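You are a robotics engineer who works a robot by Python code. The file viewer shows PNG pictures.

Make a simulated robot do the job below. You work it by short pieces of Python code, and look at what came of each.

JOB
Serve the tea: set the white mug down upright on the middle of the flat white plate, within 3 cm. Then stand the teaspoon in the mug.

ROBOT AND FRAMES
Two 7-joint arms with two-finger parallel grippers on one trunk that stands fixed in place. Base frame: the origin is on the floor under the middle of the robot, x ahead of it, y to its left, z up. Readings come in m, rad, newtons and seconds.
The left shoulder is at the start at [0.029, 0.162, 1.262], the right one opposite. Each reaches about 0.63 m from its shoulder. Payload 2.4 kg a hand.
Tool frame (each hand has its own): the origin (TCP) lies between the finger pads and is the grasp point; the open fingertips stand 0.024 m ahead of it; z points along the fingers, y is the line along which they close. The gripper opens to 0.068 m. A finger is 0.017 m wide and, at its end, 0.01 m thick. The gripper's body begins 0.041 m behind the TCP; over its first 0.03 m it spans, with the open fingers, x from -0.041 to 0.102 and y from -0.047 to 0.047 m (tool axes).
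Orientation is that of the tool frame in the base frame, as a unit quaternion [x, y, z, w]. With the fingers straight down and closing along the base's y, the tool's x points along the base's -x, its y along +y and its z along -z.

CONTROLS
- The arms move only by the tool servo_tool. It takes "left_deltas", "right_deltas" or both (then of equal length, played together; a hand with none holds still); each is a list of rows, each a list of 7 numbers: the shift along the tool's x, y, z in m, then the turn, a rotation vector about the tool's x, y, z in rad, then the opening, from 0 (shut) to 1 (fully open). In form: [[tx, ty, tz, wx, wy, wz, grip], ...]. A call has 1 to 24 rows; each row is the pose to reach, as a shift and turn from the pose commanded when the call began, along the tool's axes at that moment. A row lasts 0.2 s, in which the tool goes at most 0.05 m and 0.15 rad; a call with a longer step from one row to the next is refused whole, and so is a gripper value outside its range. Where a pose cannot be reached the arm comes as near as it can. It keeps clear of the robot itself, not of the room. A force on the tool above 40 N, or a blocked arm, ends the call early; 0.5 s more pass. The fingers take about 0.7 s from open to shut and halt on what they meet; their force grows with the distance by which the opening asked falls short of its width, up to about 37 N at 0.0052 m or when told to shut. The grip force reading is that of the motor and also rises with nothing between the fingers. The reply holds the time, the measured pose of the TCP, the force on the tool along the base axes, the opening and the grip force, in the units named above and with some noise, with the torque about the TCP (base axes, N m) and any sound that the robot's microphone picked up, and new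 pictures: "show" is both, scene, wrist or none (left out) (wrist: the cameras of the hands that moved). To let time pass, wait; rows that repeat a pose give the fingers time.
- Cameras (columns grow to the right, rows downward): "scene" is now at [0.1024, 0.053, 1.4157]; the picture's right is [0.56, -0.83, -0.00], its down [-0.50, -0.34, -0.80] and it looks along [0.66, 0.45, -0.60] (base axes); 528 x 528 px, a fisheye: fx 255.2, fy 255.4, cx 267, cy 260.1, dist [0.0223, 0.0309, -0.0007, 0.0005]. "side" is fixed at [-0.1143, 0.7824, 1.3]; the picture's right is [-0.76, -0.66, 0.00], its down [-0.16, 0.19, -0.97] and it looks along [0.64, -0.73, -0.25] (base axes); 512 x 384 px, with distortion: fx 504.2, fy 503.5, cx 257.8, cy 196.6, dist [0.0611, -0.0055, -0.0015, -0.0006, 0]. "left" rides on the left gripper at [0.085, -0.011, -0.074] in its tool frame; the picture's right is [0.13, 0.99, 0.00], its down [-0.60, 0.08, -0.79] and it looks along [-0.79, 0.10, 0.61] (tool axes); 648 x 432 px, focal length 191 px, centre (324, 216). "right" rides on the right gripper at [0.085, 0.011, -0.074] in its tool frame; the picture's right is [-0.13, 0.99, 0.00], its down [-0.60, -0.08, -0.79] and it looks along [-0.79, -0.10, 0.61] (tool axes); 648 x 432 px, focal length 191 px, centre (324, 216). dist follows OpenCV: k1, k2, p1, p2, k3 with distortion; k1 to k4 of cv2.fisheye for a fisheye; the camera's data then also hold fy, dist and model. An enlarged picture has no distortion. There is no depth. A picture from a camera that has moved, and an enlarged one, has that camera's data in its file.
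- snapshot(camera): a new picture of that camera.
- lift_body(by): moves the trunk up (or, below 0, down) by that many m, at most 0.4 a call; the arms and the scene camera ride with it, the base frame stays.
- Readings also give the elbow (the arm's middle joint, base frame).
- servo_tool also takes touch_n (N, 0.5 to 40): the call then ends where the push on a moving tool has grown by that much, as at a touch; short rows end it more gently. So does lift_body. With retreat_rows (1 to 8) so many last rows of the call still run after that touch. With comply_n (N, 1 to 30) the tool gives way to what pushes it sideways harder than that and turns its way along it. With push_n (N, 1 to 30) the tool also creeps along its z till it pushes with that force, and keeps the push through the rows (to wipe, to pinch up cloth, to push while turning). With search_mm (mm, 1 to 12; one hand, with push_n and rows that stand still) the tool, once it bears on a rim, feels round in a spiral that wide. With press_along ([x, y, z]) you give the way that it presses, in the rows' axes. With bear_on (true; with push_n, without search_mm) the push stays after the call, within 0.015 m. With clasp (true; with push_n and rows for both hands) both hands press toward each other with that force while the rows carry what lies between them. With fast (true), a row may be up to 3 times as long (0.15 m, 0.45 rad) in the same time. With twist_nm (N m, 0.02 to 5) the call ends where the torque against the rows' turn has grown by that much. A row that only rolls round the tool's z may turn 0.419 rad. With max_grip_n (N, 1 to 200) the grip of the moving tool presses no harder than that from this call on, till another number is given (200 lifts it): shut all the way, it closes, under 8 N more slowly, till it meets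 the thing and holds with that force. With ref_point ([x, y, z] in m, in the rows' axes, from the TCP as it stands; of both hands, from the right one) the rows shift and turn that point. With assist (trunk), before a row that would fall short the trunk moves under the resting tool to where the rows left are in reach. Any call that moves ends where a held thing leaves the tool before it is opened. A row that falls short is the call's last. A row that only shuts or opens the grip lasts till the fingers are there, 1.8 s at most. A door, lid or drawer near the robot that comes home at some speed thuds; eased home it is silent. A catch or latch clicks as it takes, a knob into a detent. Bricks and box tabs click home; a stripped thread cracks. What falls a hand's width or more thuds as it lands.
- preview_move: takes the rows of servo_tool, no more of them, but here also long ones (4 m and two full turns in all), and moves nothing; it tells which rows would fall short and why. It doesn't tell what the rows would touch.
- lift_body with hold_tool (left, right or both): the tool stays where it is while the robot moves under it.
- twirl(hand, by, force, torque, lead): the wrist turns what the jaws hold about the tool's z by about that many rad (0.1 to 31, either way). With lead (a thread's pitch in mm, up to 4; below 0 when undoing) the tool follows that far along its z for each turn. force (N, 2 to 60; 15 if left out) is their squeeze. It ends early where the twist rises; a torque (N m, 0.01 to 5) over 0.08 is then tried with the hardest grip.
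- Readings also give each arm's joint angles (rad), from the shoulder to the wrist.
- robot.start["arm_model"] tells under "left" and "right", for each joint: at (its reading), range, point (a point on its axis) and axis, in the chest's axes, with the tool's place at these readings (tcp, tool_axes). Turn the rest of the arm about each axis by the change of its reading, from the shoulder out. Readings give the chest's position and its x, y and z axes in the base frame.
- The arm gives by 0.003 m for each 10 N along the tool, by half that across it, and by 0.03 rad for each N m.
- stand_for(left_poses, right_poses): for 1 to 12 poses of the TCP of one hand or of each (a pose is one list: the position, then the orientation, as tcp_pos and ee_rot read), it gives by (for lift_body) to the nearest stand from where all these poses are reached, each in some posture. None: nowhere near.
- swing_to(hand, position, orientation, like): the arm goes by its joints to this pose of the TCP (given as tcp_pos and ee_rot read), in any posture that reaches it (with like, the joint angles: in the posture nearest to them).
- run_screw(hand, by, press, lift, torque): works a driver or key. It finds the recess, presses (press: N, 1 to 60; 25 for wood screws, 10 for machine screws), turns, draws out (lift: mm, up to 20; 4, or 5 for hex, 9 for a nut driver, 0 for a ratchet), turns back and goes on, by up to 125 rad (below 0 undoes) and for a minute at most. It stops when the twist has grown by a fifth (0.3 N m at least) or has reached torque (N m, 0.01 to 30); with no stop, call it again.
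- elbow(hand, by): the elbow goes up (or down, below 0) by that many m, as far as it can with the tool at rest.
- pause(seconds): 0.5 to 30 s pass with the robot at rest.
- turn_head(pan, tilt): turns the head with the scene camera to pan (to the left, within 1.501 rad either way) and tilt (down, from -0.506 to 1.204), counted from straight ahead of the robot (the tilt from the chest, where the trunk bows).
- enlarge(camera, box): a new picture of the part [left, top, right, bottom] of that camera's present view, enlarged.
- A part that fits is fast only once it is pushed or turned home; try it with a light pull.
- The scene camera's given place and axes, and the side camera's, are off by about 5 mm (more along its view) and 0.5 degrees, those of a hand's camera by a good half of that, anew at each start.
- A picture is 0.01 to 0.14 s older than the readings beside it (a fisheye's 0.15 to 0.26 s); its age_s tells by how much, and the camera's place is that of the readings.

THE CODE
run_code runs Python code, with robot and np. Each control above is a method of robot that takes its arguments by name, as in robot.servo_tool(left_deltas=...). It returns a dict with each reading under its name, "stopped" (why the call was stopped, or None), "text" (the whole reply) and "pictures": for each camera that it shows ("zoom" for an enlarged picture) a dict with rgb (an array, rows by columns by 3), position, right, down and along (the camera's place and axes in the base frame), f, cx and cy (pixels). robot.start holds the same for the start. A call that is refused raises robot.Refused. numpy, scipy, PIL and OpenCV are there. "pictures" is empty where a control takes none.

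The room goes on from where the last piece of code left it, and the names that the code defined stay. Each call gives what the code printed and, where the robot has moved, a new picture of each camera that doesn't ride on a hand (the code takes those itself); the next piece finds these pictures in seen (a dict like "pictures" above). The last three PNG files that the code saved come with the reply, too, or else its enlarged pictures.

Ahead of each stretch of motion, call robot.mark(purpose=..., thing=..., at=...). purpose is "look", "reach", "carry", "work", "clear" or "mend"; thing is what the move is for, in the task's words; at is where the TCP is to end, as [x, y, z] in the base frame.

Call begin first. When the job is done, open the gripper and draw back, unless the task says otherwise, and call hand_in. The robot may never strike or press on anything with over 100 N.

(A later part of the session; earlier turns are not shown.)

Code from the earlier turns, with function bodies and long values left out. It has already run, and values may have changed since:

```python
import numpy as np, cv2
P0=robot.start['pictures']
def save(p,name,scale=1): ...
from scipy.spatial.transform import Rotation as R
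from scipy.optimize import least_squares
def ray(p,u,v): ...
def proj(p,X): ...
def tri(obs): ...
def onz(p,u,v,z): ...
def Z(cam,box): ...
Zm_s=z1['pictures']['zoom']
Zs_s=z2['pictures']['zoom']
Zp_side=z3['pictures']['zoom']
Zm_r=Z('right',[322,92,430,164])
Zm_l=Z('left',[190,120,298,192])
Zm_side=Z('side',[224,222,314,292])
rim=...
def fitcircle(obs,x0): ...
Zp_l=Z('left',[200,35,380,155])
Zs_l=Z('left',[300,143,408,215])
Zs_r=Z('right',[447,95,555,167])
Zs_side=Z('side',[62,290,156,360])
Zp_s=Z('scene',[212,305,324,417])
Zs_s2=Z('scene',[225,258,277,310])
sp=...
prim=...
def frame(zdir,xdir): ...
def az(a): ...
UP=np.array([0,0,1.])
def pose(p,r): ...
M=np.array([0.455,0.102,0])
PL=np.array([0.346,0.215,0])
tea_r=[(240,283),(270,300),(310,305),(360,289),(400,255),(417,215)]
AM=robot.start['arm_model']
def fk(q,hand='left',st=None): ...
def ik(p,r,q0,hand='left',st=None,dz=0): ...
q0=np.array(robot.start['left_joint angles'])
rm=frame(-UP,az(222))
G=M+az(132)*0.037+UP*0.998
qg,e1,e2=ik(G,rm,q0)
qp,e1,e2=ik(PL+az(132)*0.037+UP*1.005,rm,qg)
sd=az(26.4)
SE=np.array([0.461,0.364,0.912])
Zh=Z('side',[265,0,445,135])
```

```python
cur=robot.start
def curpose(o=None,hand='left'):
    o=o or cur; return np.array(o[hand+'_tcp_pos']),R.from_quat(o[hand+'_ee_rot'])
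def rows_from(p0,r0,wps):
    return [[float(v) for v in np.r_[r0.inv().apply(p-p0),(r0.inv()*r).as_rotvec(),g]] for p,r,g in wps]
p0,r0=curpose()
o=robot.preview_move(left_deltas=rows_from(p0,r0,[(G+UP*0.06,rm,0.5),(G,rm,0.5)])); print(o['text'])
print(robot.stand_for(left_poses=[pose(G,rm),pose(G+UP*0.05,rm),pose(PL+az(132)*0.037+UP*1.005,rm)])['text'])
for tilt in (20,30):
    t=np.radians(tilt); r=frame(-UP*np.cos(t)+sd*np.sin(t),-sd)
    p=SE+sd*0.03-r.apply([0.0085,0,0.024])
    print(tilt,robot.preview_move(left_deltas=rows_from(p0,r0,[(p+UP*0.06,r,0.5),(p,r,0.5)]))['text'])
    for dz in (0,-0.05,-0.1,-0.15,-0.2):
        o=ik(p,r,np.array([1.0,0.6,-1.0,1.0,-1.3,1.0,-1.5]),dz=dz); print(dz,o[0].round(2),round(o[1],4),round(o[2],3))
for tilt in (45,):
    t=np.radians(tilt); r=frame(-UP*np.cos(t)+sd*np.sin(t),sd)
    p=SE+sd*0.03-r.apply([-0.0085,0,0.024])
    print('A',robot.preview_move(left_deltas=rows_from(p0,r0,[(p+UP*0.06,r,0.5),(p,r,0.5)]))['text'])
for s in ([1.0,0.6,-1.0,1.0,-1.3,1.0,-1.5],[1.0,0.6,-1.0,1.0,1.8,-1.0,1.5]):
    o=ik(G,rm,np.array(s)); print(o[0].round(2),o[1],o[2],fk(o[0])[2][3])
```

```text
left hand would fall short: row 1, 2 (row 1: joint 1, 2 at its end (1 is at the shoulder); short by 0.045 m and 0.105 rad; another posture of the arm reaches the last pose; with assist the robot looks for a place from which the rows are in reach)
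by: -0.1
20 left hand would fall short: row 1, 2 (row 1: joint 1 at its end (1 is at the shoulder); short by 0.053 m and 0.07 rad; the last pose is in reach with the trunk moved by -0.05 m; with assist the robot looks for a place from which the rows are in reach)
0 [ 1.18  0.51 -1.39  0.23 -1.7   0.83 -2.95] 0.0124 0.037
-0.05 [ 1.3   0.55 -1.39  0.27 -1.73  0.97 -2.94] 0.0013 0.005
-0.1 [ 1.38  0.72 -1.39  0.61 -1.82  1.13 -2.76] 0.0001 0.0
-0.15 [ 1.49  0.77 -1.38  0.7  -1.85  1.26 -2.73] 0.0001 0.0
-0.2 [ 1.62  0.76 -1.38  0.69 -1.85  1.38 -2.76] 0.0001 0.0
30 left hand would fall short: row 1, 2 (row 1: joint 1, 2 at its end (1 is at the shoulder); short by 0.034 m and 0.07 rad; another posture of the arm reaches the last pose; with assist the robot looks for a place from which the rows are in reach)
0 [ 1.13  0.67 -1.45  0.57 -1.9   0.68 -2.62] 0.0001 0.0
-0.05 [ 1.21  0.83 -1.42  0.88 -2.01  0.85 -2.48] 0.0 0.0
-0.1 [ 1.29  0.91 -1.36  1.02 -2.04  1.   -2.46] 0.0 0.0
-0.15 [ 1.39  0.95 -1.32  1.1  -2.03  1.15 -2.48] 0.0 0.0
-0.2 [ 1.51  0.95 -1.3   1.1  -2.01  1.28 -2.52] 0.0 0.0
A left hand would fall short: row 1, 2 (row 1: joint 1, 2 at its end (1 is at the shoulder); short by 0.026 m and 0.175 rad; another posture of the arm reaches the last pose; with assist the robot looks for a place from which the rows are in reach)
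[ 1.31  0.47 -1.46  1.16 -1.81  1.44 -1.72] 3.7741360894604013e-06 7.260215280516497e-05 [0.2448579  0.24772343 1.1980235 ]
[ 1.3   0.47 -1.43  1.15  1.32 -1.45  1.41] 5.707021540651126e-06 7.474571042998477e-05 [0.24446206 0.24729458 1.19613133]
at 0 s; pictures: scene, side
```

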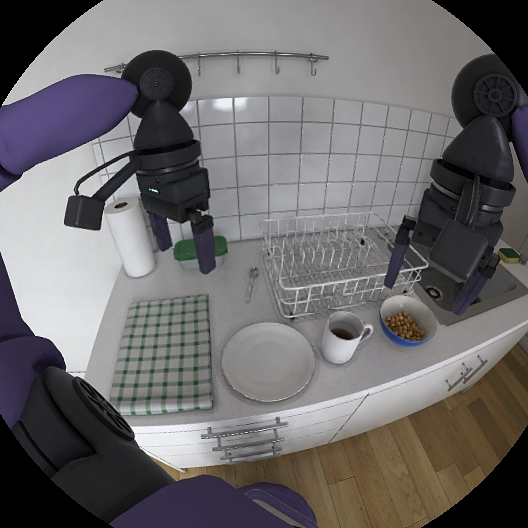

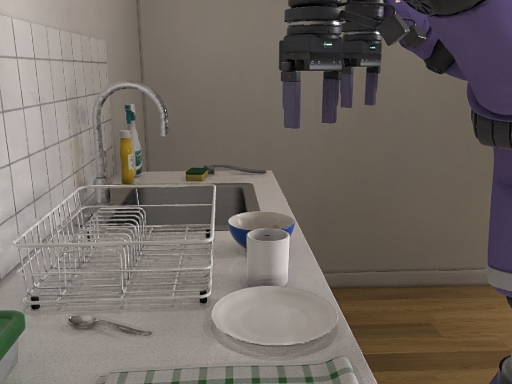

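```python
Gpre=G+UP*0.075
qa,_,_=ik(Gpre,rm,np.array([1.3,0.7,-1.3,1.15,1.5,-1.5,1.3])); print(qa.round(2))
for s in np.linspace(0,1,11):
    p,r,pts=fk(q0+(qa-q0)*s); print(round(s,1),p.round(3),'z',r.apply([0,0,1]).round(2),'cam',(p+r.apply([0.11,-0.011,-0.08])).round(3),'elbow',pts[3].round(2))
qg,_,_=ik(G,rm,qa); qp,_,_=ik(PL+az(132)*0.037+UP*1.005,rm,qg); print(qg.round(2),qp.round(2))
from scipy.spatial.transform import Slerp
def track(q,pa,ra,pb,rb,n=12,dz=0):
    sl=Slerp([0,1],R.concatenate([ra,rb])); worst=0; L=0
    for s in np.linspace(0,1,n)[1:]:
        qn,e1,e2=ik(pa+(pb-pa)*s,sl(s),q,dz=dz); L+=np.abs(qn-q).sum(); q=qn; worst=max(worst,e1+0.1*e2)
    return q,round(worst,4),round(L,2)
for name,tilt,sg in (('B',25,-1),('B',30,-1),('A',45,1)):
    t=np.radians(tilt); r=frame(-UP*np.cos(t)+sd*np.sin(t),sg*sd)
    p=SE+sd*0.03-r.apply([-sg*0.0085,0,0.024])
    q,w,L=track(qp,PL+az(132)*0.037+UP*1.06,rm,p+UP*0.08,r); q,w2,L2=track(q,p+UP*0.08,r,p,r,4)
    print(name,tilt,q.round(2),w,w2,L,fk(q)[2][3].round(2))
    st=r.inv().apply(sd)
    for beta in (206,250,270,290,310,330,26,60,116):
        # hand heading beta, spoon 15 deg from vertical, tip toward the hand
        lam=np.radians(15); s_w=-UP*np.cos(lam)+(-1 if sg<0 else 1)*az(beta)*np.sin(lam)
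        yw=np.cross(UP,az(beta))*(-1)
        rr=R.align_vectors([s_w,yw],[st,[0,1,0]])[0]
        pd=PL+UP*1.05
        q2,w,L=track(q,p+UP*0.1,r,pd+UP*0.09,rr); q3,w2,L2=track(q2,pd+UP*0.09,rr,pd,rr,4)
        print('   ',beta,'z',rr.apply([0,0,1]).round(2),'x',rr.apply([1,0,0]).round(2),q3.round(2),w,w2,L,round(np.degrees((rr*r.inv()).magnitude())))
```

```text
[ 1.44  0.51 -1.37  1.26  1.39 -1.63  1.46]
0.0 [0.239 0.267 1.262] z [ 0.  0. -1.] cam [0.129 0.256 1.341] elbow [0.04 0.37 1.39]
0.1 [0.25  0.298 1.245] z [ 0.06 -0.12 -0.99] cam [0.14  0.273 1.322] elbow [0.04 0.39 1.35]
0.2 [0.263 0.318 1.219] z [ 0.1  -0.23 -0.97] cam [0.158 0.284 1.299] elbow [0.04 0.4  1.31]
0.3 [0.279 0.325 1.187] z [ 0.11 -0.32 -0.94] cam [0.182 0.286 1.274] elbow [0.05 0.4  1.28]
0.4 [0.3   0.318 1.152] z [ 0.09 -0.39 -0.92] cam [0.211 0.277 1.248] elbow [0.07 0.4  1.24]
0.5 [0.323 0.297 1.121] z [ 0.06 -0.43 -0.9 ] cam [0.243 0.257 1.224] elbow [0.1  0.39 1.22]
0.6 [0.347 0.266 1.095] z [ 0.   -0.44 -0.9 ] cam [0.275 0.225 1.204] elbow [0.13 0.37 1.2 ]
0.7 [0.37  0.229 1.077] z [-0.05 -0.4  -0.92] cam [0.303 0.184 1.187] elbow [0.16 0.35 1.2 ]
0.8 [0.391 0.192 1.067] z [-0.07 -0.31 -0.95] cam [0.326 0.137 1.174] elbow [0.2  0.32 1.2 ]
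0.9 [0.41  0.158 1.066] z [-0.06 -0.17 -0.98] cam [0.343 0.09  1.163] elbow [0.23 0.29 1.21]
1.0 [0.43  0.129 1.073] z [-0. -0. -1.] cam [0.356 0.048 1.153] elbow [0.25 0.26 1.23]
[ 1.29  0.47 -1.43  1.15  1.32 -1.46  1.41] [ 1.2   1.14 -1.44  1.87  1.34 -1.39  1.47]
B 25 [ 1.16  0.51 -1.31  0.23  1.35 -0.76  0.21] 0.0 0.0045 3.59 [0.23 0.26 1.17]
    206 z [-0.69 -0.34 -0.64] x [-0.58 -0.28  0.77] [ 1.59  0.4  -2.54  0.55  2.78 -1.93  0.37] 0.0022 0.0 6.92 75
    250 z [-0.26 -0.72 -0.64] x [-0.22 -0.6   0.77] [ 1.09  0.96 -1.16  1.17  2.17 -1.63  1.35] 0.0001 0.0 5.77 85
    270 z [-0.   -0.77 -0.64] x [-0.   -0.64  0.77] [ 1.    1.16 -1.16  1.45  2.25 -1.26  1.59] 0.0001 0.0 6.49 95
    290 z [ 0.26 -0.72 -0.64] x [ 0.22 -0.6   0.77] [ 0.94  1.34 -1.22  1.72  2.25 -0.85  1.86] 0.0001 0.0 7.19 107
    310 z [ 0.49 -0.59 -0.64] x [ 0.41 -0.49  0.77] [ 0.95  1.46 -1.31  1.97  1.93 -0.46  2.38] 0.0001 0.0 7.82 121
    330 z [ 0.66 -0.38 -0.64] x [ 0.56 -0.32  0.77] [-0.75  2.34 -0.13  2.18  2.2   0.51  2.77] 0.0035 0.0 12.57 136
    26 z [ 0.69  0.34 -0.64] x [0.58 0.28 0.77] [ 0.1  -0.38  0.26  2.35 -0.36 -1.4   2.98] 0.0001 0.0137 13.22 180
    60 z [ 0.38  0.66 -0.64] x [0.32 0.56 0.77] [ 1.62  0.7  -2.06  2.07  0.82 -1.86 -0.64] 0.0001 0.0 6.9 153
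    116 z [-0.34  0.69 -0.64] x [-0.28  0.58  0.77] [ 1.74  0.35 -2.28  1.35  1.68 -1.82 -0.22] 0.0001 0.0 6.61 112
B 30 [ 1.11  0.66 -1.39  0.57  1.2  -0.69  0.51] 0.0 0.0 3.33 [0.21 0.29 1.17]
    206 z [-0.64 -0.31 -0.71] x [-0.64 -0.31  0.71] [ 1.59  0.57 -2.13  0.78  2.4  -1.84  0.56] 0.0001 0.0 5.56 75
    250 z [-0.24 -0.66 -0.71] x [-0.24 -0.66  0.71] [ 1.13  0.99 -1.21  1.25  2.12 -1.57  1.4 ] 0.0 0.0 5.0 85
    270 z [-0.   -0.71 -0.71] x [-0.   -0.71  0.71] [ 1.05  1.18 -1.21  1.5   2.17 -1.24  1.67] 0.0 0.0 5.65 95
    290 z [ 0.24 -0.66 -0.71] x [ 0.24 -0.66  0.71] [ 1.01  1.33 -1.25  1.75  2.11 -0.87  1.99] 0.0 0.0 6.31 107
    310 z [ 0.45 -0.54 -0.71] x [ 0.45 -0.54  0.71] [ 1.01  1.44 -1.32  1.98  1.77 -0.56  2.57] 0.0 0.0 6.89 121
    330 z [ 0.61 -0.35 -0.71] x [ 0.61 -0.35  0.71] [ 0.07  0.37  0.3   2.18  0.84 -1.57  2.73] 0.0002 0.0 11.46 136
    26 z [ 0.64  0.31 -0.71] x [0.64 0.31 0.71] [ 0.17 -0.38  0.27  2.33 -0.41 -1.52  2.98] 0.0001 0.0105 12.25 180
    60 z [ 0.35  0.61 -0.71] x [0.35 0.61 0.71] [ 1.57  0.76 -1.94  2.08  0.83 -1.84 -0.72] 0.0 0.0 6.11 153
    116 z [-0.31  0.64 -0.71] x [-0.31  0.64  0.71] [ 1.73  0.43 -2.19  1.41  1.63 -1.81 -0.21] 0.0 0.0 6.0 112
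A 45 [ 0.66  0.12  0.62  0.96 -0.15 -0.77  2.98] 0.0001 0.0 9.73 [0.18 0.21 1.08]
    206 z [ 0.45  0.22 -0.87] x [-0.78 -0.38 -0.5 ] [ 2.95  1.43  2.55  2.49 -0.05 -0.88  2.08] 0.1363 0.1309 11.61 180
    250 z [ 0.17  0.47 -0.87] x [-0.3  -0.81 -0.5 ] [ 0.46 -0.38  0.18  1.97 -0.96 -1.87  0.62] 0.0236 0.0098 8.19 146
    270 z [-0.    0.5  -0.87] x [ 0.   -0.87 -0.5 ] [ 0.56 -0.38  0.21  1.81 -1.08 -1.96  0.95] 0.0358 0.0234 7.62 131
    290 z [-0.17  0.47 -0.87] x [ 0.3  -0.81 -0.5 ] [ 0.67 -0.38  0.32  1.62 -1.17 -1.99  1.27] 0.0507 0.0399 7.0 116
    310 z [-0.32  0.38 -0.87] x [ 0.56 -0.66 -0.5 ] [ 0.86 -0.38  0.55  1.37 -1.27 -1.99  1.59] 0.0543 0.0456 7.16 103
    330 z [-0.43  0.25 -0.87] x [ 0.75 -0.43 -0.5 ] [ 1.1  -0.38  0.92  1.13 -1.45 -1.99  1.93] 0.041 0.0391 7.89 91
    26 z [-0.45 -0.22 -0.87] x [ 0.78  0.38 -0.5 ] [ 1.57 -0.35  1.82  1.22 -1.84 -1.8   2.73] 0.0 0.0 7.09 75
    60 z [-0.25 -0.43 -0.87] x [ 0.43  0.75 -0.5 ] [ 1.56 -0.35  1.78  1.5  -1.57 -1.86  2.98] 0.0184 0.0173 6.35 81
    116 z [ 0.22 -0.45 -0.87] x [-0.38  0.78 -0.5 ] [ 2.15 -0.01  2.55  2.16 -1.29 -1.08  2.98] 0.0842 0.0746 8.99 111
at 0 s; pictures: none, as the robot has not moved
```

```python
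PHI=116
rm=frame(-UP,az(PHI+90)); G=M+az(PHI)*0.037+UP*0.998
Gpre=G+UP*0.085
qa,e1,e2=ik(Gpre,rm,np.array([1.3,0.7,-1.3,1.15,1.5,-1.5,1.3])); print(qa.round(2),e1,e2)
print(min(fk(q0+(qa-q0)*s)[0][2] for s in np.linspace(0,1,21)))
robot.mark(purpose='reach',thing='white mug',at=[float(v) for v in G])
cur=robot.swing_to(hand='left',position=[float(v) for v in Gpre],orientation=[float(v) for v in rm.as_quat()],like=[float(v) for v in qa])
print(cur['text'])
L1=robot.snapshot(camera='left')['pictures']['left']; save(L1,'a.png',2)
```

```text
[ 1.47  0.49 -1.38  1.19  1.41 -1.65  1.13] 6.451300306009517e-06 4.049119652914469e-05
1.0716654554420821
clock: 3.6
left_tcp_pos: [0.4393, 0.1342, 1.0829]
left_ee_rot: [-0.227, 0.974, -0.003, -0.002]
left_wrist_force: [-0.2, 0.6, 0.1]
left_ft_torque: [-0.03, -0.02, -0.02]
left_grip_width: 0.068
left_gripper_force: 0.1
left_joint angles: [1.466, 0.515, -1.344, 1.243, 1.403, -1.672, 1.164]
left_elbow: [0.2514, 0.2598, 1.2335]
right_tcp_pos: [0.328, 0.0128, 1.2658]
right_ee_rot: [0.0, 1.0, -0.001, 0.0]
right_wrist_force: [-0.2, 0.0, 0.3]
right_ft_torque: [-0.03, -0.02, 0.02]
right_grip_width: 0.0679
right_gripper_force: 0.1
right_joint angles: [1.902, 0.166, -1.215, 1.428, -1.321, 2.0, -1.773]
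right_elbow: [0.2557, -0.1776, 1.3345]
trunk travel left (down, up): [-0.475, 0.375]
chest position: [0.0167, 0.0009, 1.2592]
chest axes: [[0.9991, -0.0001, -0.043], [0.0, 1.0, -0.0009], [0.043, 0.0009, 0.9991]]
head pan, tilt: [0.593, 0.639]
at 4 s; pictures: scene, side, a.png
```

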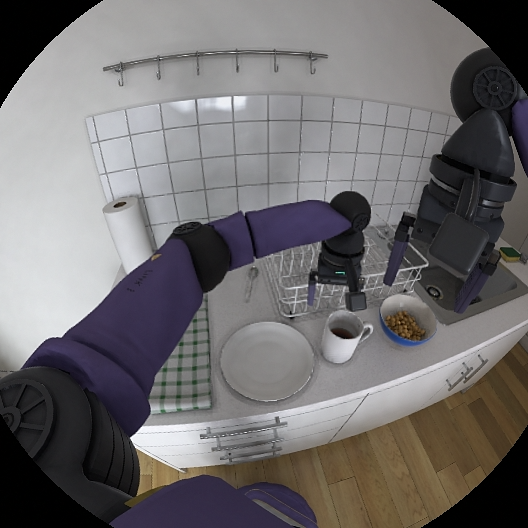

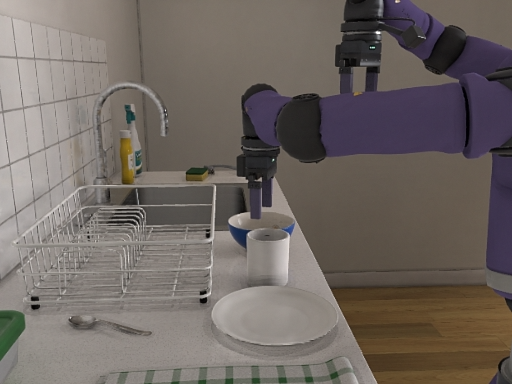

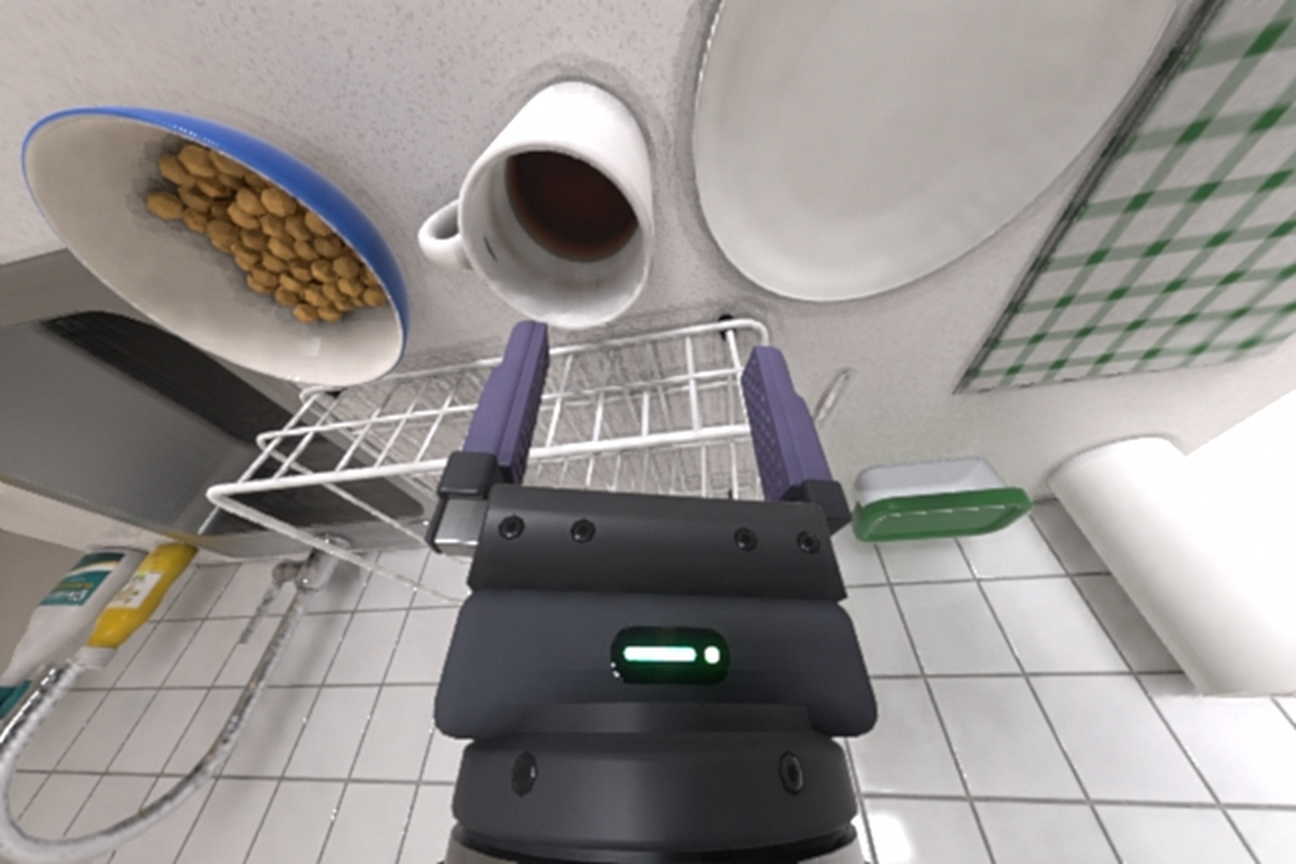

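```python
Zm_l2=Z('left',[198,30,408,170])
Zf_l=Z('left',[230,140,410,260])
pc,rc=curpose()
def draw(p,pts3,col=(255,0,0),im=None,r=2):
    im=(p['rgb'].copy() if im is None else im)
    for u,v in proj(p,pts3):
        if abs(u)<5000 and abs(v)<5000: cv2.circle(im,(int(round(u)),int(round(v))),r,col,-1)
    return im
tips=np.array([[sx*0.0085,sy*0.034,z] for sx in(-1,1) for sy in (-1,1) for z in (0.024,0.0,-0.024)])
save(draw(Zf_l,pc+rc.apply(tips),r=1),'b.png',2)
circ=lambda c,r,z,n=48: np.array([[c[0]+r*np.cos(a),c[1]+r*np.sin(a),z] for a in np.linspace(0,2*np.pi,n,endpoint=False)])
save(draw(Zm_l2,circ(M,0.0395,1.005),r=1),'a.png',2)
Zside2=Z('side',[215,165,315,240])
save(draw(Zside2,np.r_[pc+rc.apply(tips),circ(M,0.0395,1.005)],r=1),'c.png',2)
print(proj(Zf_l,pc+rc.apply(tips)).round(1))
```

```text
[[148.6 153.5]
 [125.1 250.9]
 [ 94.8 376.1]
 [493.7 185.6]
 [512.3 281.2]
 [535.8 402.4]
 [139.8  80. ]
 [111.9 179.6]
 [ 74.9 312.1]
 [522.4 119.7]
 [547.1 218.2]
 [579.3 346.8]]
at 4 s; pictures: b.png, a.png, c.png
```

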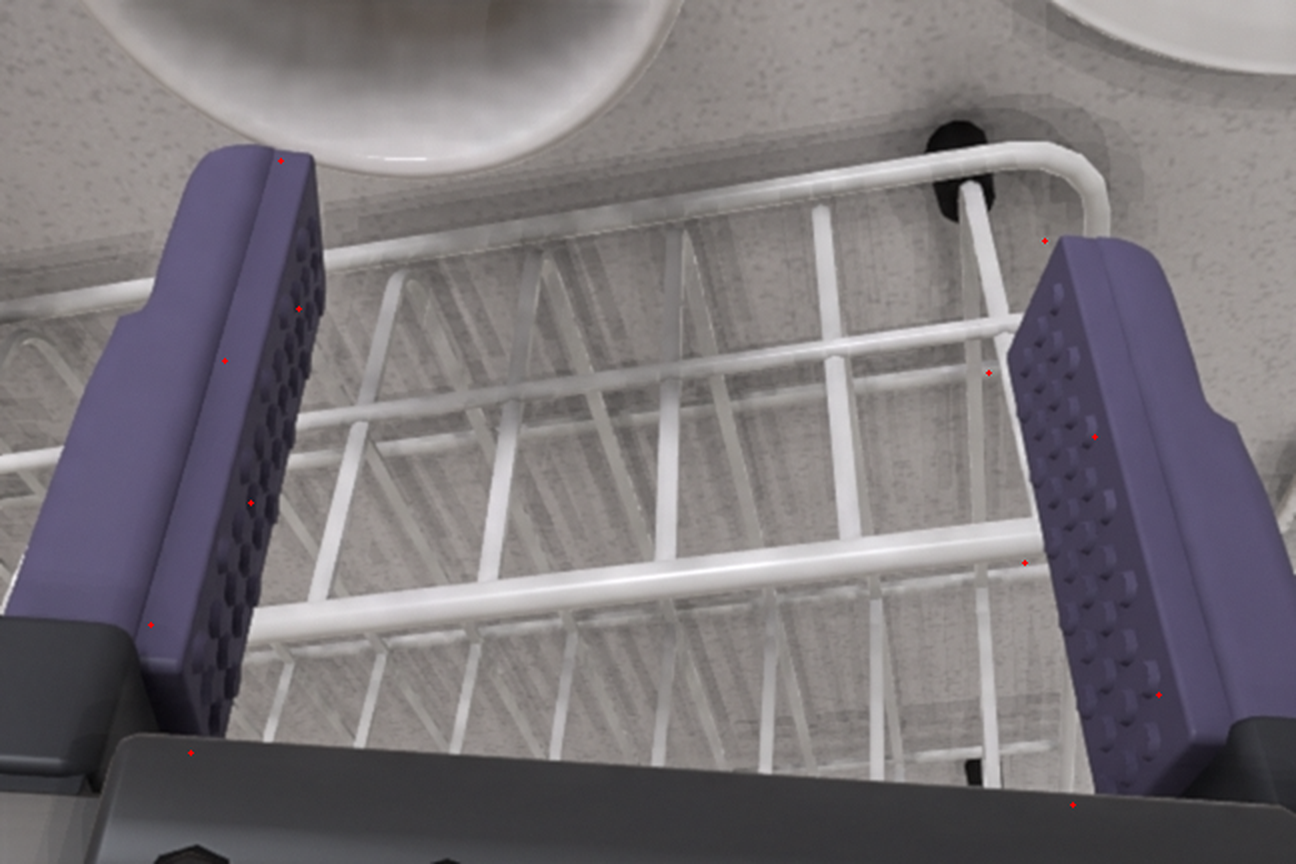

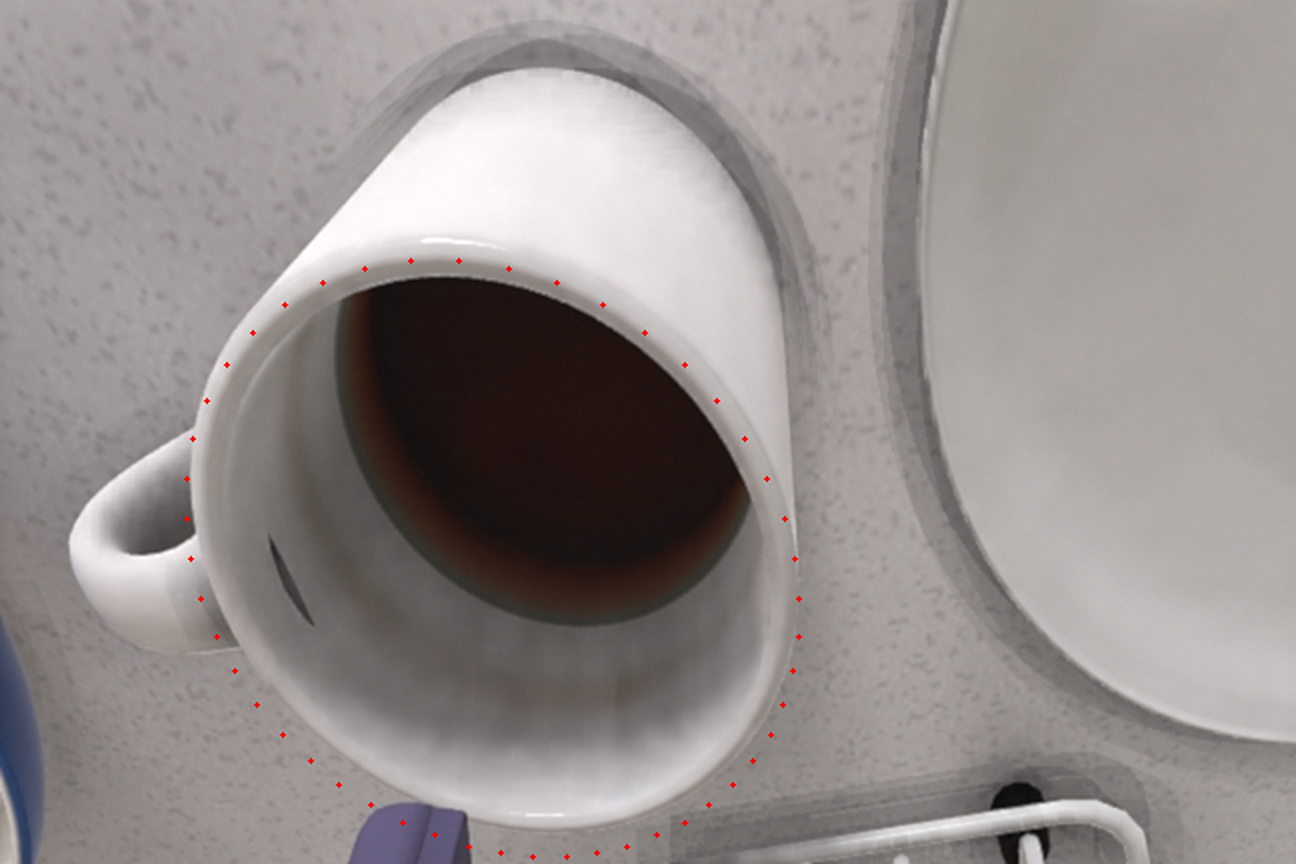

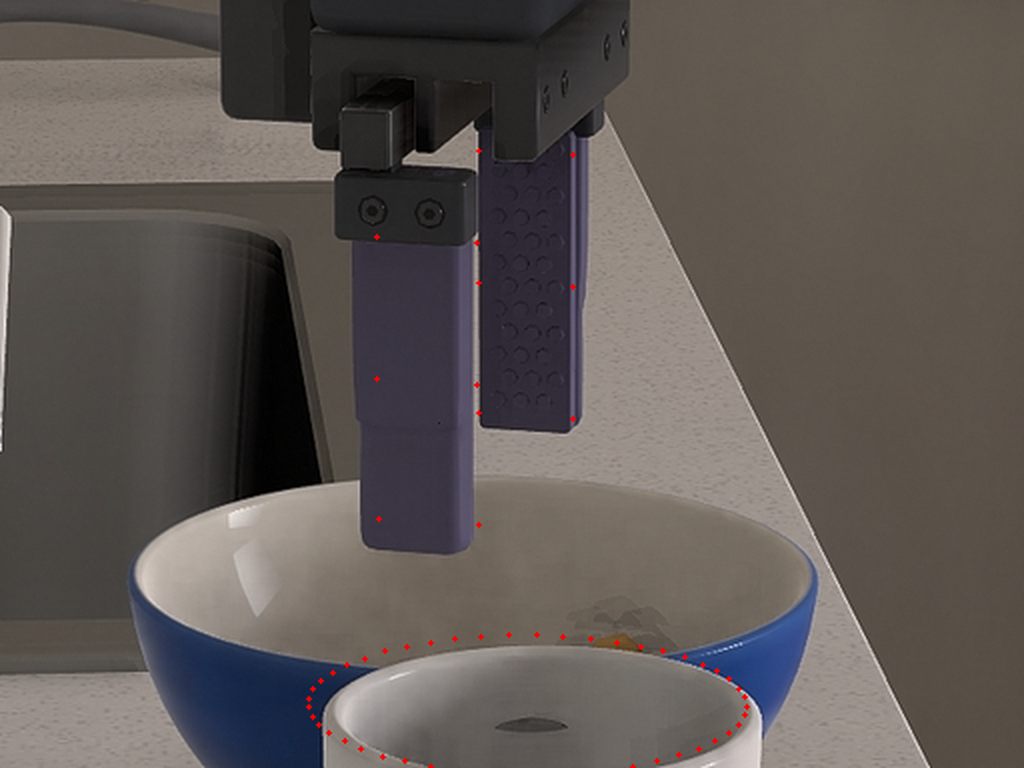

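```python
def corr(p,c):
    B=np.stack([p['right'],p['down'],p['along']],1); q=dict(p)
    q['position']=p['position']+B@c[:3]; B2=B@R.from_rotvec(c[3:]).as_matrix()
    q['right'],q['down'],q['along']=B2.T; return q
CI={'l':0,'r':1,'s':2,'side':3}
H=lambda pts:[(u/2,v/2) for u,v in pts]
mug_obs=[(k,)+rim[k] for k in rim]+[('l',Zm_l2,H([(192,470),(215,370),(300,280),(430,246),(560,268),(700,372),(780,490),(797,590),(760,730),(670,805),(560,830),(440,808),(320,742),(230,630)]))]
pl_obs=[(k,)+prim[k] for k in prim]+[('l',Zm_l2,H([(943,20),(922,200),(928,380),(975,530),(1060,650),(1170,720),(1280,742)]))]
ptobs={k:[(c,)+o for c,o in zip(('l','r','side','s'),v)] for k,v in sp.items()}
ptobs['mark']=[('s',Zm_s,273,173),('r',Zm_r,256,352),('l',Zm_l,230,326),('side',Zm_side,244,76),('l',Zm_l2,145.5,290)]
known=[('l',Zf_l,157,76.5,pc+rc.apply([0.0085,-0.034,0.024])),('l',Zf_l,162.5,149,pc+rc.apply([-0.0085,-0.034,0.024])),
('l',Zf_l,530,118,pc+rc.apply([0.0085,0.034,0.024])),('l',Zf_l,504,179,pc+rc.apply([-0.0085,0.034,0.024])),
('side',Zside2,240.5,213.5,pc+rc.apply([-0.0085,-0.034,0.024])),('side',Zside2,285.5,216,pc+rc.apply([0.0085,-0.034,0.024]))]
pl0,rl0=curpose(robot.start); pr0,rr0=curpose(robot.start,'right')
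known+=[('side',Zh,162,347,pl0+rl0.apply([-0.0085,-0.034,0.024])),('side',Zh,197,349,pl0+rl0.apply([0.0085,-0.034,0.024])),
('side',Zh,284,296,pr0+rr0.apply([-0.0085,-0.034,0.024])),('side',Zh,309,297,pr0+rr0.apply([0.0085,-0.034,0.024])),
('r',P0['right'],550/2,358/2,pr0+rr0.apply([0.0085,-0.034,0.024])),('r',P0['right'],765/2,335/2,pr0+rr0.apply([0.0085,0.034,0.024]))]
def circres(p,pts,x):
    r=[]
    for u,v in pts:
        X=onz(p,u,v,x[2]); o,d=ray(p,u,v); n=X[:2]-x[:2]; dist=np.linalg.norm(n); n/=dist
        w=np.cross([-n[1],n[0],0],d); w/=np.linalg.norm(w); r.append((dist-x[3])*abs(w[:2]@n))
    return r
def BA():
    names=list(ptobs)
    x0=np.r_[np.zeros(24),[0.455,0.102,1.005,0.0395],[0.346,0.215,0.928,0.099],np.concatenate([tri([o[1:] for o in ptobs[n]])[0] for n in names])]
    sig=np.r_[[0.002]*3,[0.004]*3,[0.002]*3,[0.004]*3,[0.004,0.004,0.007],[0.007]*3,[0.004,0.004,0.007],[0.007]*3]
    def f(x):
        c=x[:24].reshape(4,6); r=list(x[:24]/sig)
        for k,p,pts in mug_obs: r+=list(np.array(circres(corr(p,c[CI[k]]),pts,x[24:28]))/0.0015)
        for k,p,pts in pl_obs: r+=list(np.array(circres(corr(p,c[CI[k]]),pts,x[28:32]))/0.002)
        for i,n in enumerate(names):
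            for k,p,u,v in ptobs[n]:
                o,d=ray(corr(p,c[CI[k]]),u,v); r+=list(np.cross(x[32+3*i:35+3*i]-o,d)/0.001)
        for k,p,u,v,X in known:
            o,d=ray(corr(p,c[CI[k]]),u,v); r+=list(np.cross(X-o,d)/0.0008)
        return np.array(r)
    s=least_squares(f,x0,x_scale=0.003); x=s.x
    print('rms',np.sqrt(np.mean(s.fun[24:]**2))); print(x[:24].reshape(4,6).round(4)); print('mug',x[24:28].round(4),'plate',x[28:32].round(4))
    out={n:x[32+3*i:35+3*i] for i,n in enumerate(names)}
    for n in out: print(n,out[n].round(4))
    return x[:24].reshape(4,6),x[24:28],x[28:32],out
CC,mugf,plf,PT=BA()
# counter height from the mug's foot, tea level
for z in (0.905,0.91,0.915):
    pts=np.array([onz(corr(Zm_l2,CC[0]),u,v,z) for u,v in H([(470,83),(545,68),(620,85),(700,140),(755,210)])]); print(z,np.linalg.norm(pts[:,:2]-mugf[:2],axis=1).round(4))
for z in (0.94,0.95,0.96):
    pts=np.array([onz(corr(Zm_l2,CC[0]),u,v,z) for u,v in H([(336,350),(380,500),(480,598),(590,626),(690,585)])]); print('tea',z,np.linalg.norm(pts[:,:2]-mugf[:2],axis=1).round(4))
```

```text
rms 0.34864384655266384
[[-0.0029  0.001  -0.0026 -0.0027  0.0061 -0.0021]
 [-0.0037 -0.0029  0.001   0.0008 -0.0045  0.0011]
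 [-0.0025  0.0021  0.006  -0.007   0.0018  0.0008]
 [-0.0019 -0.0023  0.0002  0.0003  0.0018 -0.0034]]
mug [0.4541 0.0988 1.0047 0.039 ] plate [0.3437 0.2144 0.9301 0.0985]
end [0.4627 0.3631 0.9126]
neck [0.5448 0.4045 0.9229]
tip [0.5875 0.4253 0.9189]
mark [0.4778 0.0735 0.9908]
0.905 [0.0361 0.0354 0.035  0.0354 0.0368]
0.91 [0.0366 0.0362 0.0361 0.0363 0.0375]
0.915 [0.0372 0.0371 0.0371 0.0373 0.0382]
tea 0.94 [0.0359 0.0379 0.0395 0.0396 0.0374]
tea 0.95 [0.0335 0.0332 0.0337 0.0342 0.0337]
tea 0.96 [0.0317 0.0288 0.0279 0.0289 0.0305]
at 4 s; pictures: none, as the robot has not moved
```

```python
M=np.r_[mugf[:2],0]; PL=np.r_[plf[:2],0]
cmd=(Gpre.copy(),rm)
def ease(s): return s*s*(3-2*s)
def line(pa,ra,pb,rb,n,ga,gb=None):
    gb=ga if gb is None else gb
    sl=Slerp([0,1],R.concatenate([ra,rb]))
    return [(pa+(pb-pa)*ease(s),sl(ease(s)),ga+(gb-ga)*min(1,s*1.5)) for s in np.linspace(0,1,n+1)[1:]]
def brief(o):
    print('stopped',o['stopped'],'| t',o['clock'])
    for k in ('left_tcp_pos','left_ee_rot','left_wrist_force','left_ft_torque','left_grip_width','left_gripper_force','left_joint angles','left_elbow'): print(' ',k,o[k])
    for l in o['text'].split('\n'):
        if not l.startswith(('left_','right_','clock','chest','trunk','head')): print(' >',l)
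def go(wps,**kw):
    global cur,cmd
    cur=robot.servo_tool(left_deltas=rows_from(cmd[0],cmd[1],wps),**kw)
    cmd=(np.array(wps[-1][0]),wps[-1][1]) if cur['stopped'] is None else curpose(cur)
    brief(cur); return cur
def pv(wps): 
    t=robot.preview_move(left_deltas=rows_from(cmd[0],cmd[1],wps))['text']; print(t); return t
G=M+az(PHI)*0.0363+UP*0.999
w=line(cmd[0],rm,G,rm,6,1.0,0.42)+[(G,rm,0.0)]
t=pv(w)
if 'short' not in t:
    robot.mark(purpose='reach',thing='white mug',at=[float(v) for v in G])
    go(w)
    save(robot.snapshot(camera='left')['pictures']['left'],'a.png',2)
    save(Z('side',[205,195,335,295]),'b.png',2)
```

```text
every row is in reach
stopped None | t 5.7
  left_tcp_pos [0.4387, 0.131, 1.0011]
  left_ee_rot [-0.224, 0.975, -0.004, 0.0]
  left_wrist_force [0.3, -0.4, 0.9]
  left_ft_torque [-0.16, -0.05, 0.01]
  left_grip_width 0.0051
  left_gripper_force 37.0
  left_joint angles [1.292, 0.471, -1.384, 1.159, 1.299, -1.485, 1.121]
  left_elbow [0.2461, 0.249, 1.1928]
 > left joints allow a turn about the tool's z of: [4.014, -1.92]
at 6 s; pictures: scene, side, a.png, b.png
```

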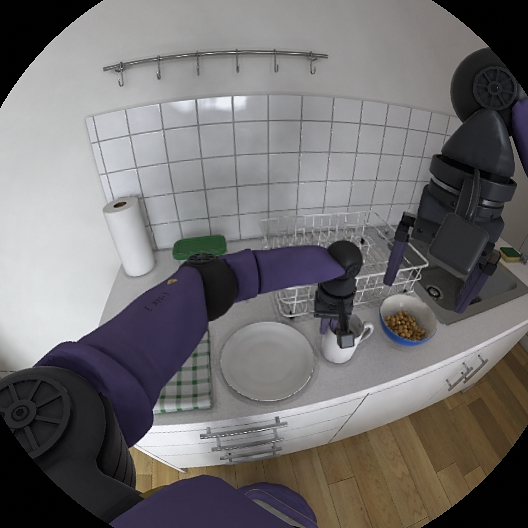

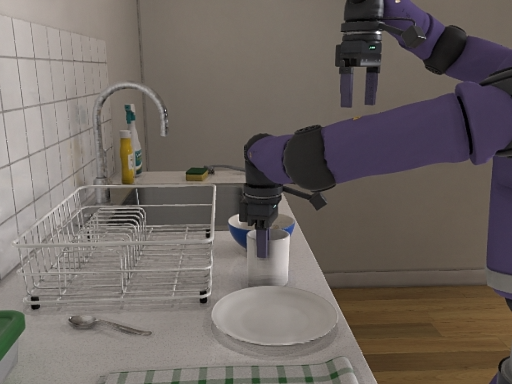

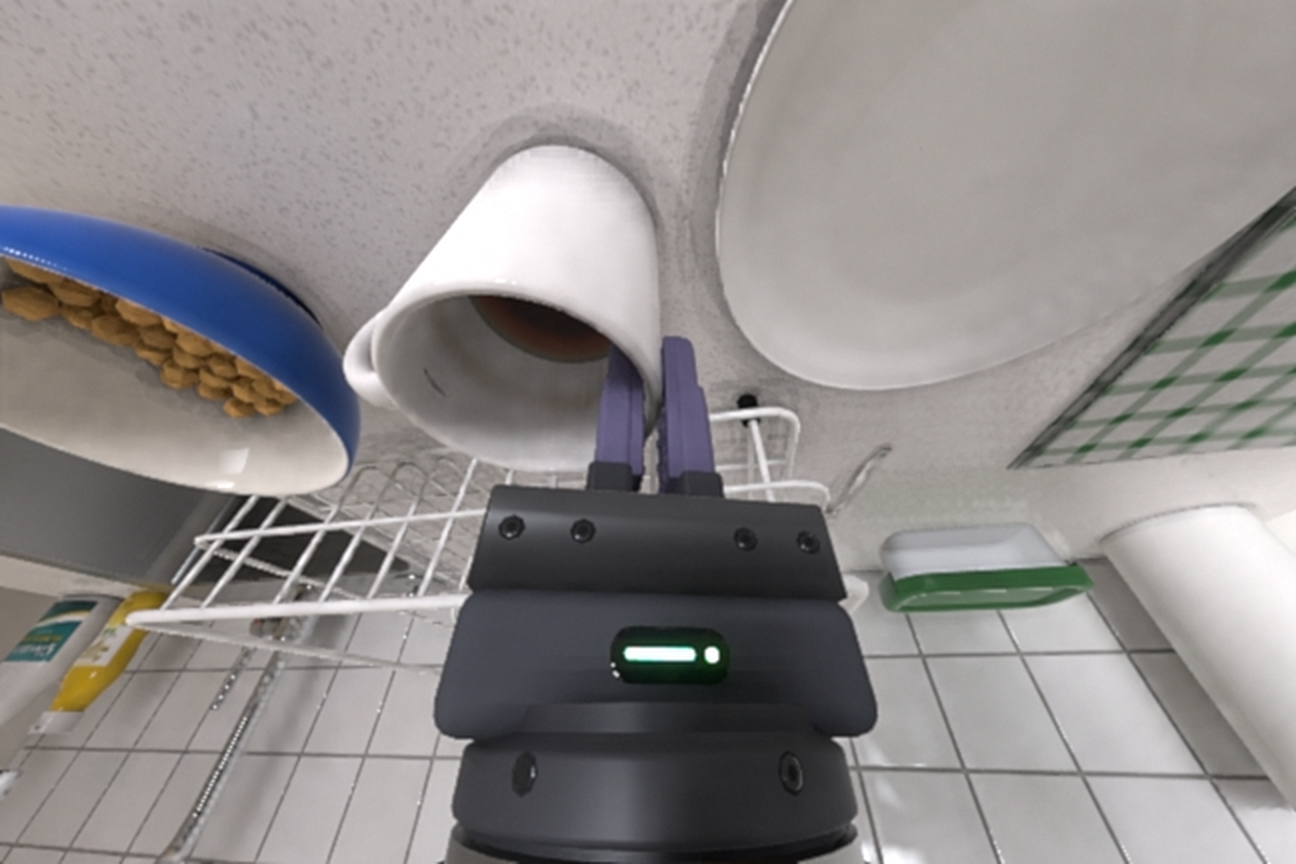

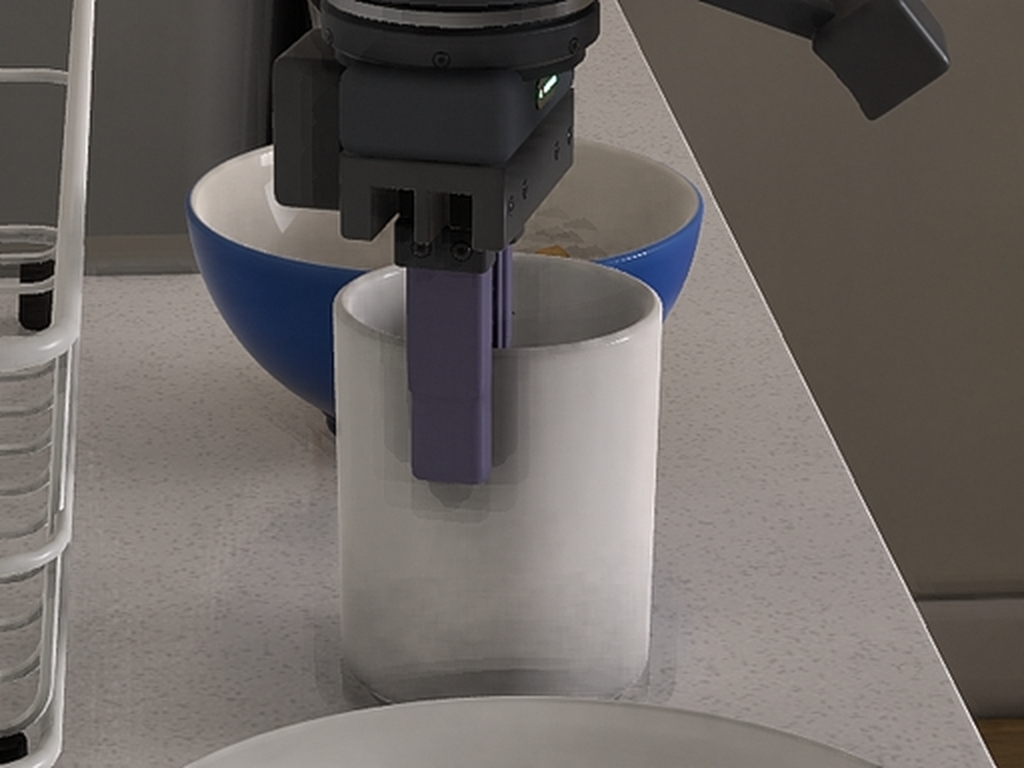

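```python
def bez(Ps,n,dense=200):
    from math import comb
    Ps=np.array(Ps); k=len(Ps)-1; ts=np.linspace(0,1,dense)
    B=np.array([[comb(k,i)*t**i*(1-t)**(k-i) for i in range(k+1)] for t in ts])@Ps
    L=np.r_[0,np.cumsum(np.linalg.norm(np.diff(B,axis=0),axis=1))]; L/=L[-1]
    ss=[ease(s) for s in np.linspace(0,1,n+1)[1:]]
    return [np.array([np.interp(s,L,B[:,j]) for j in range(3)]) for s in ss],ss
Gp=G+(PL-M)
pts,ss=bez([G,G+UP*0.075,Gp+UP*0.068,Gp+UP*0.022],14)
w=[(p,rm,0.0) for p in pts]
print(np.array([p-G for p in pts]).round(3))
t=pv(w)
if 'short' not in t:
    robot.mark(purpose='carry',thing='white mug',at=[float(v) for v in Gp+UP*0.007])
    go(w)
    L2=robot.snapshot(camera='left')['pictures']['left']; save(L2,'a.png',2)
    Zs3=Z('side',[195,235,355,355]); save(Zs3,'b.png',2)
```

```text
[[-0.     0.     0.003]
 [-0.001  0.001  0.011]
 [-0.004  0.004  0.023]
 [-0.011  0.012  0.035]
 [-0.022  0.023  0.045]
 [-0.036  0.037  0.052]
 [-0.051  0.053  0.056]
 [-0.065  0.068  0.056]
 [-0.08   0.083  0.054]
 [-0.092  0.097  0.049]
 [-0.102  0.107  0.042]
 [-0.108  0.113  0.033]
 [-0.11   0.115  0.025]
 [-0.11   0.116  0.022]]
every row is in reach
stopped stopped in row 11 (left hand): the held thing left the tool; the commanded pose is now the measured one | t 8.3
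  left_tcp_pos [0.3516, 0.2204, 1.0512]
  left_ee_rot [-0.224, 0.975, -0.002, 0.0]
  left_wrist_force [0.5, -0.1, 0.0]
  left_ft_torque [-0.05, 0.01, -0.01]
  left_grip_width 0.0002
  left_gripper_force 28.3
  left_joint angles [1.258, 1.028, -1.297, 1.819, 1.389, -1.58, 1.215]
  left_elbow [0.1679, 0.3526, 1.2212]
 > left joints allow a turn about the tool's z of: [4.189, -1.745]
 > stopped in row 11 (left hand): the held thing left the tool; the commanded pose is now the measured one
at 8 s; pictures: scene, side, a.png, b.png
```

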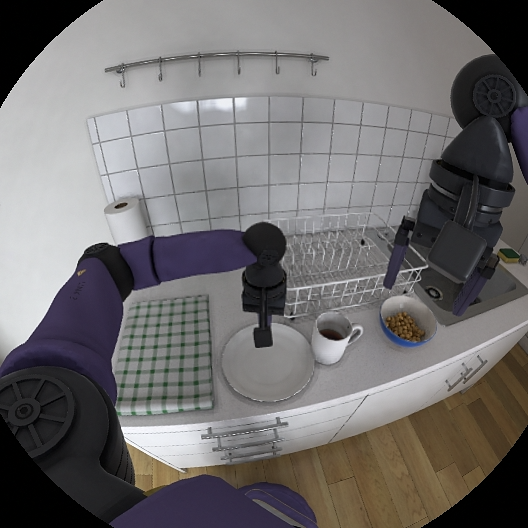

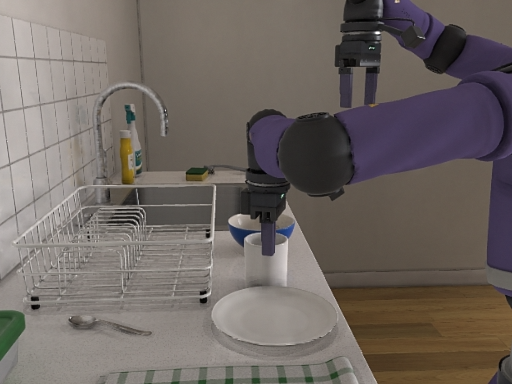

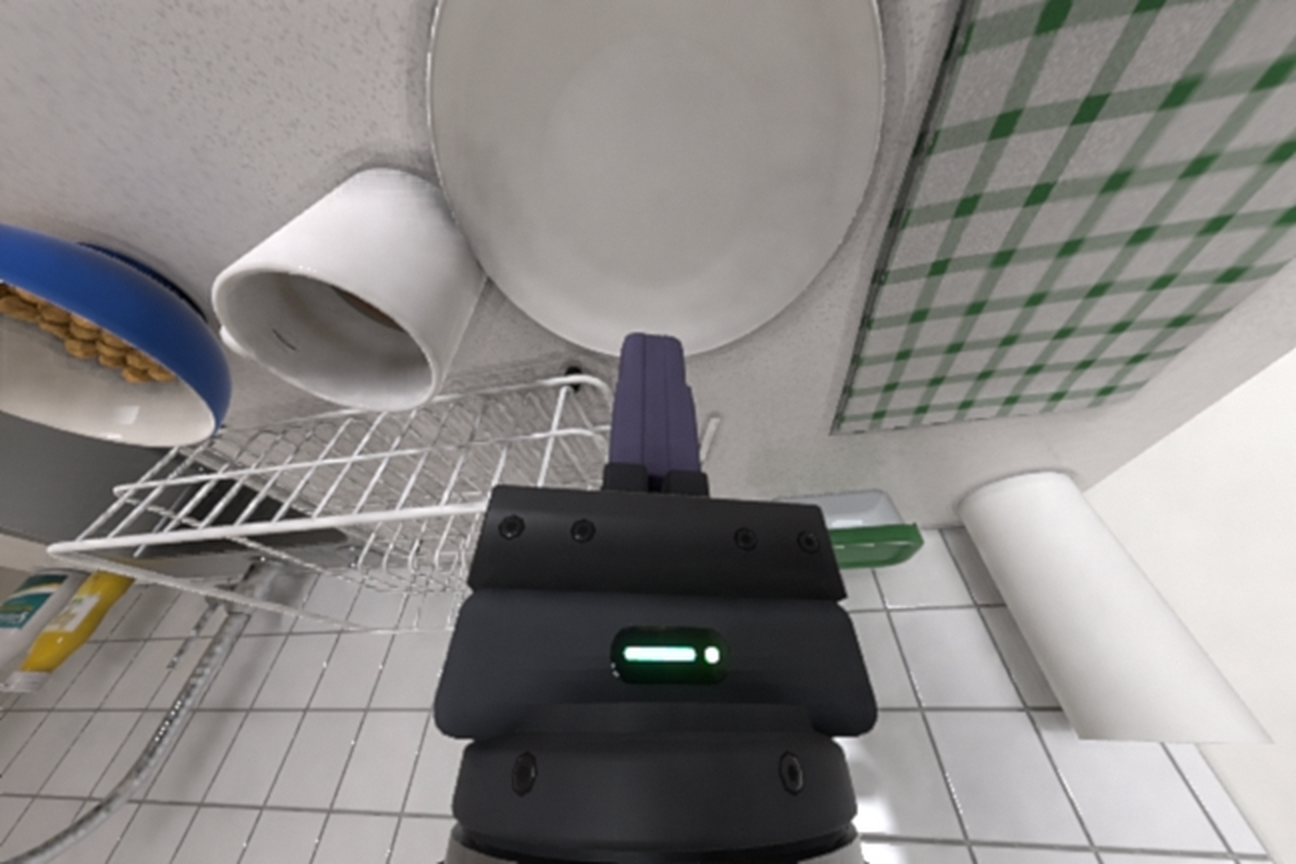

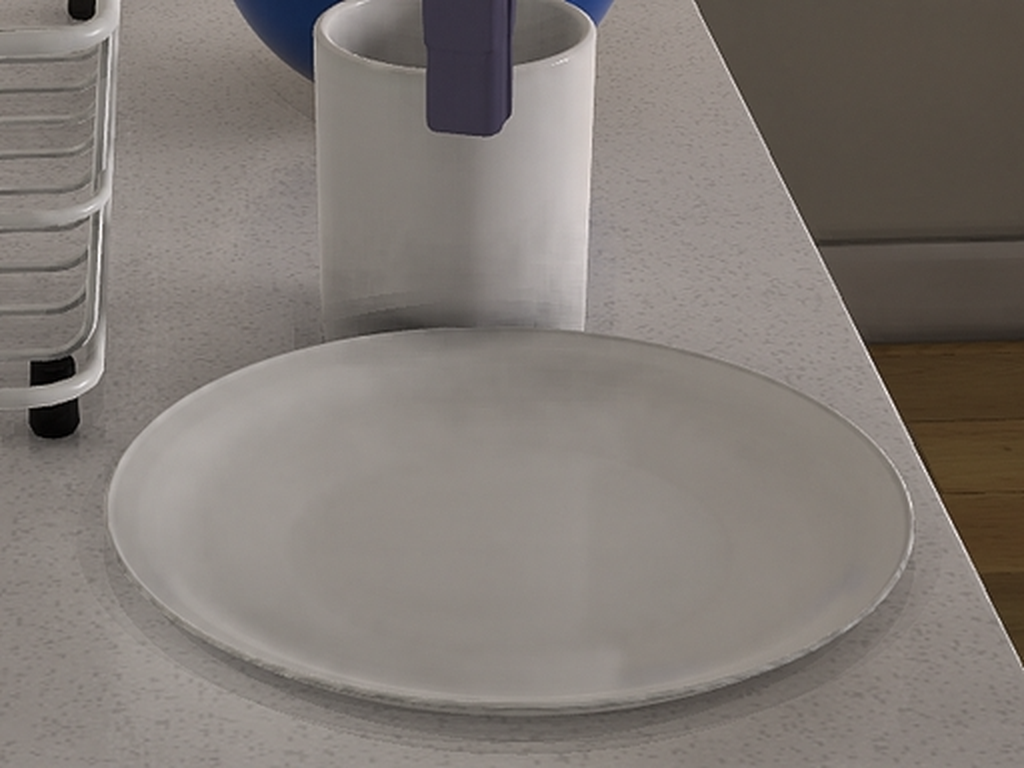

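```python
print(cur['text'])
Zm_s3=Z('scene',[290,290,390,390]); Zm_r3=Z('right',[332,82,440,154]); Zm_l3=Z('left',[90,70,300,210])
def ov(p,k,extra=None):
    q=corr(p,CC[CI[k]]); im=draw(q,np.r_[circ(mugf,mugf[3],mugf[2]),circ(plf,plf[3],plf[2],96)],r=1); return im
save(ov(Zm_s3,'s'),'a.png',2); save(ov(Zm_r3,'r'),'b.png',2); save(ov(Zm_l3,'l'),'c.png',2)
```

```text
clock: 8.3
left_tcp_pos: [0.3516, 0.2204, 1.0512]
left_ee_rot: [-0.224, 0.975, -0.002, 0.0]
left_wrist_force: [0.5, -0.1, 0.0]
left_ft_torque: [-0.05, 0.01, -0.01]
left_grip_width: 0.0002
left_gripper_force: 28.3
left_joint angles: [1.258, 1.028, -1.297, 1.819, 1.389, -1.58, 1.215]
left_elbow: [0.1679, 0.3526, 1.2212]
right_tcp_pos: [0.3294, 0.0126, 1.2653]
right_ee_rot: [0.0, 1.0, -0.002, -0.001]
right_wrist_force: [-0.3, 0.1, 0.8]
right_ft_torque: [0.02, 0.02, 0.0]
right_grip_width: 0.0679
right_gripper_force: 0.1
right_joint angles: [1.888, 0.175, -1.22, 1.44, -1.328, 1.991, -1.775]
right_elbow: [0.2563, -0.1792, 1.3372]
left joints allow a turn about the tool's z of: [4.189, -1.745]
trunk travel left (down, up): [-0.476, 0.374]
chest position: [0.0156, 0.0027, 1.2628]
chest axes: [[0.9991, -0.0001, -0.0417], [0.0, 1.0, -0.0011], [0.0417, 0.0011, 0.9991]]
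head pan, tilt: [0.593, 0.639]
stopped in row 11 (left hand): the held thing left the tool; the commanded pose is now the measured one
at 8 s; pictures: a.png, b.png, c.png
```

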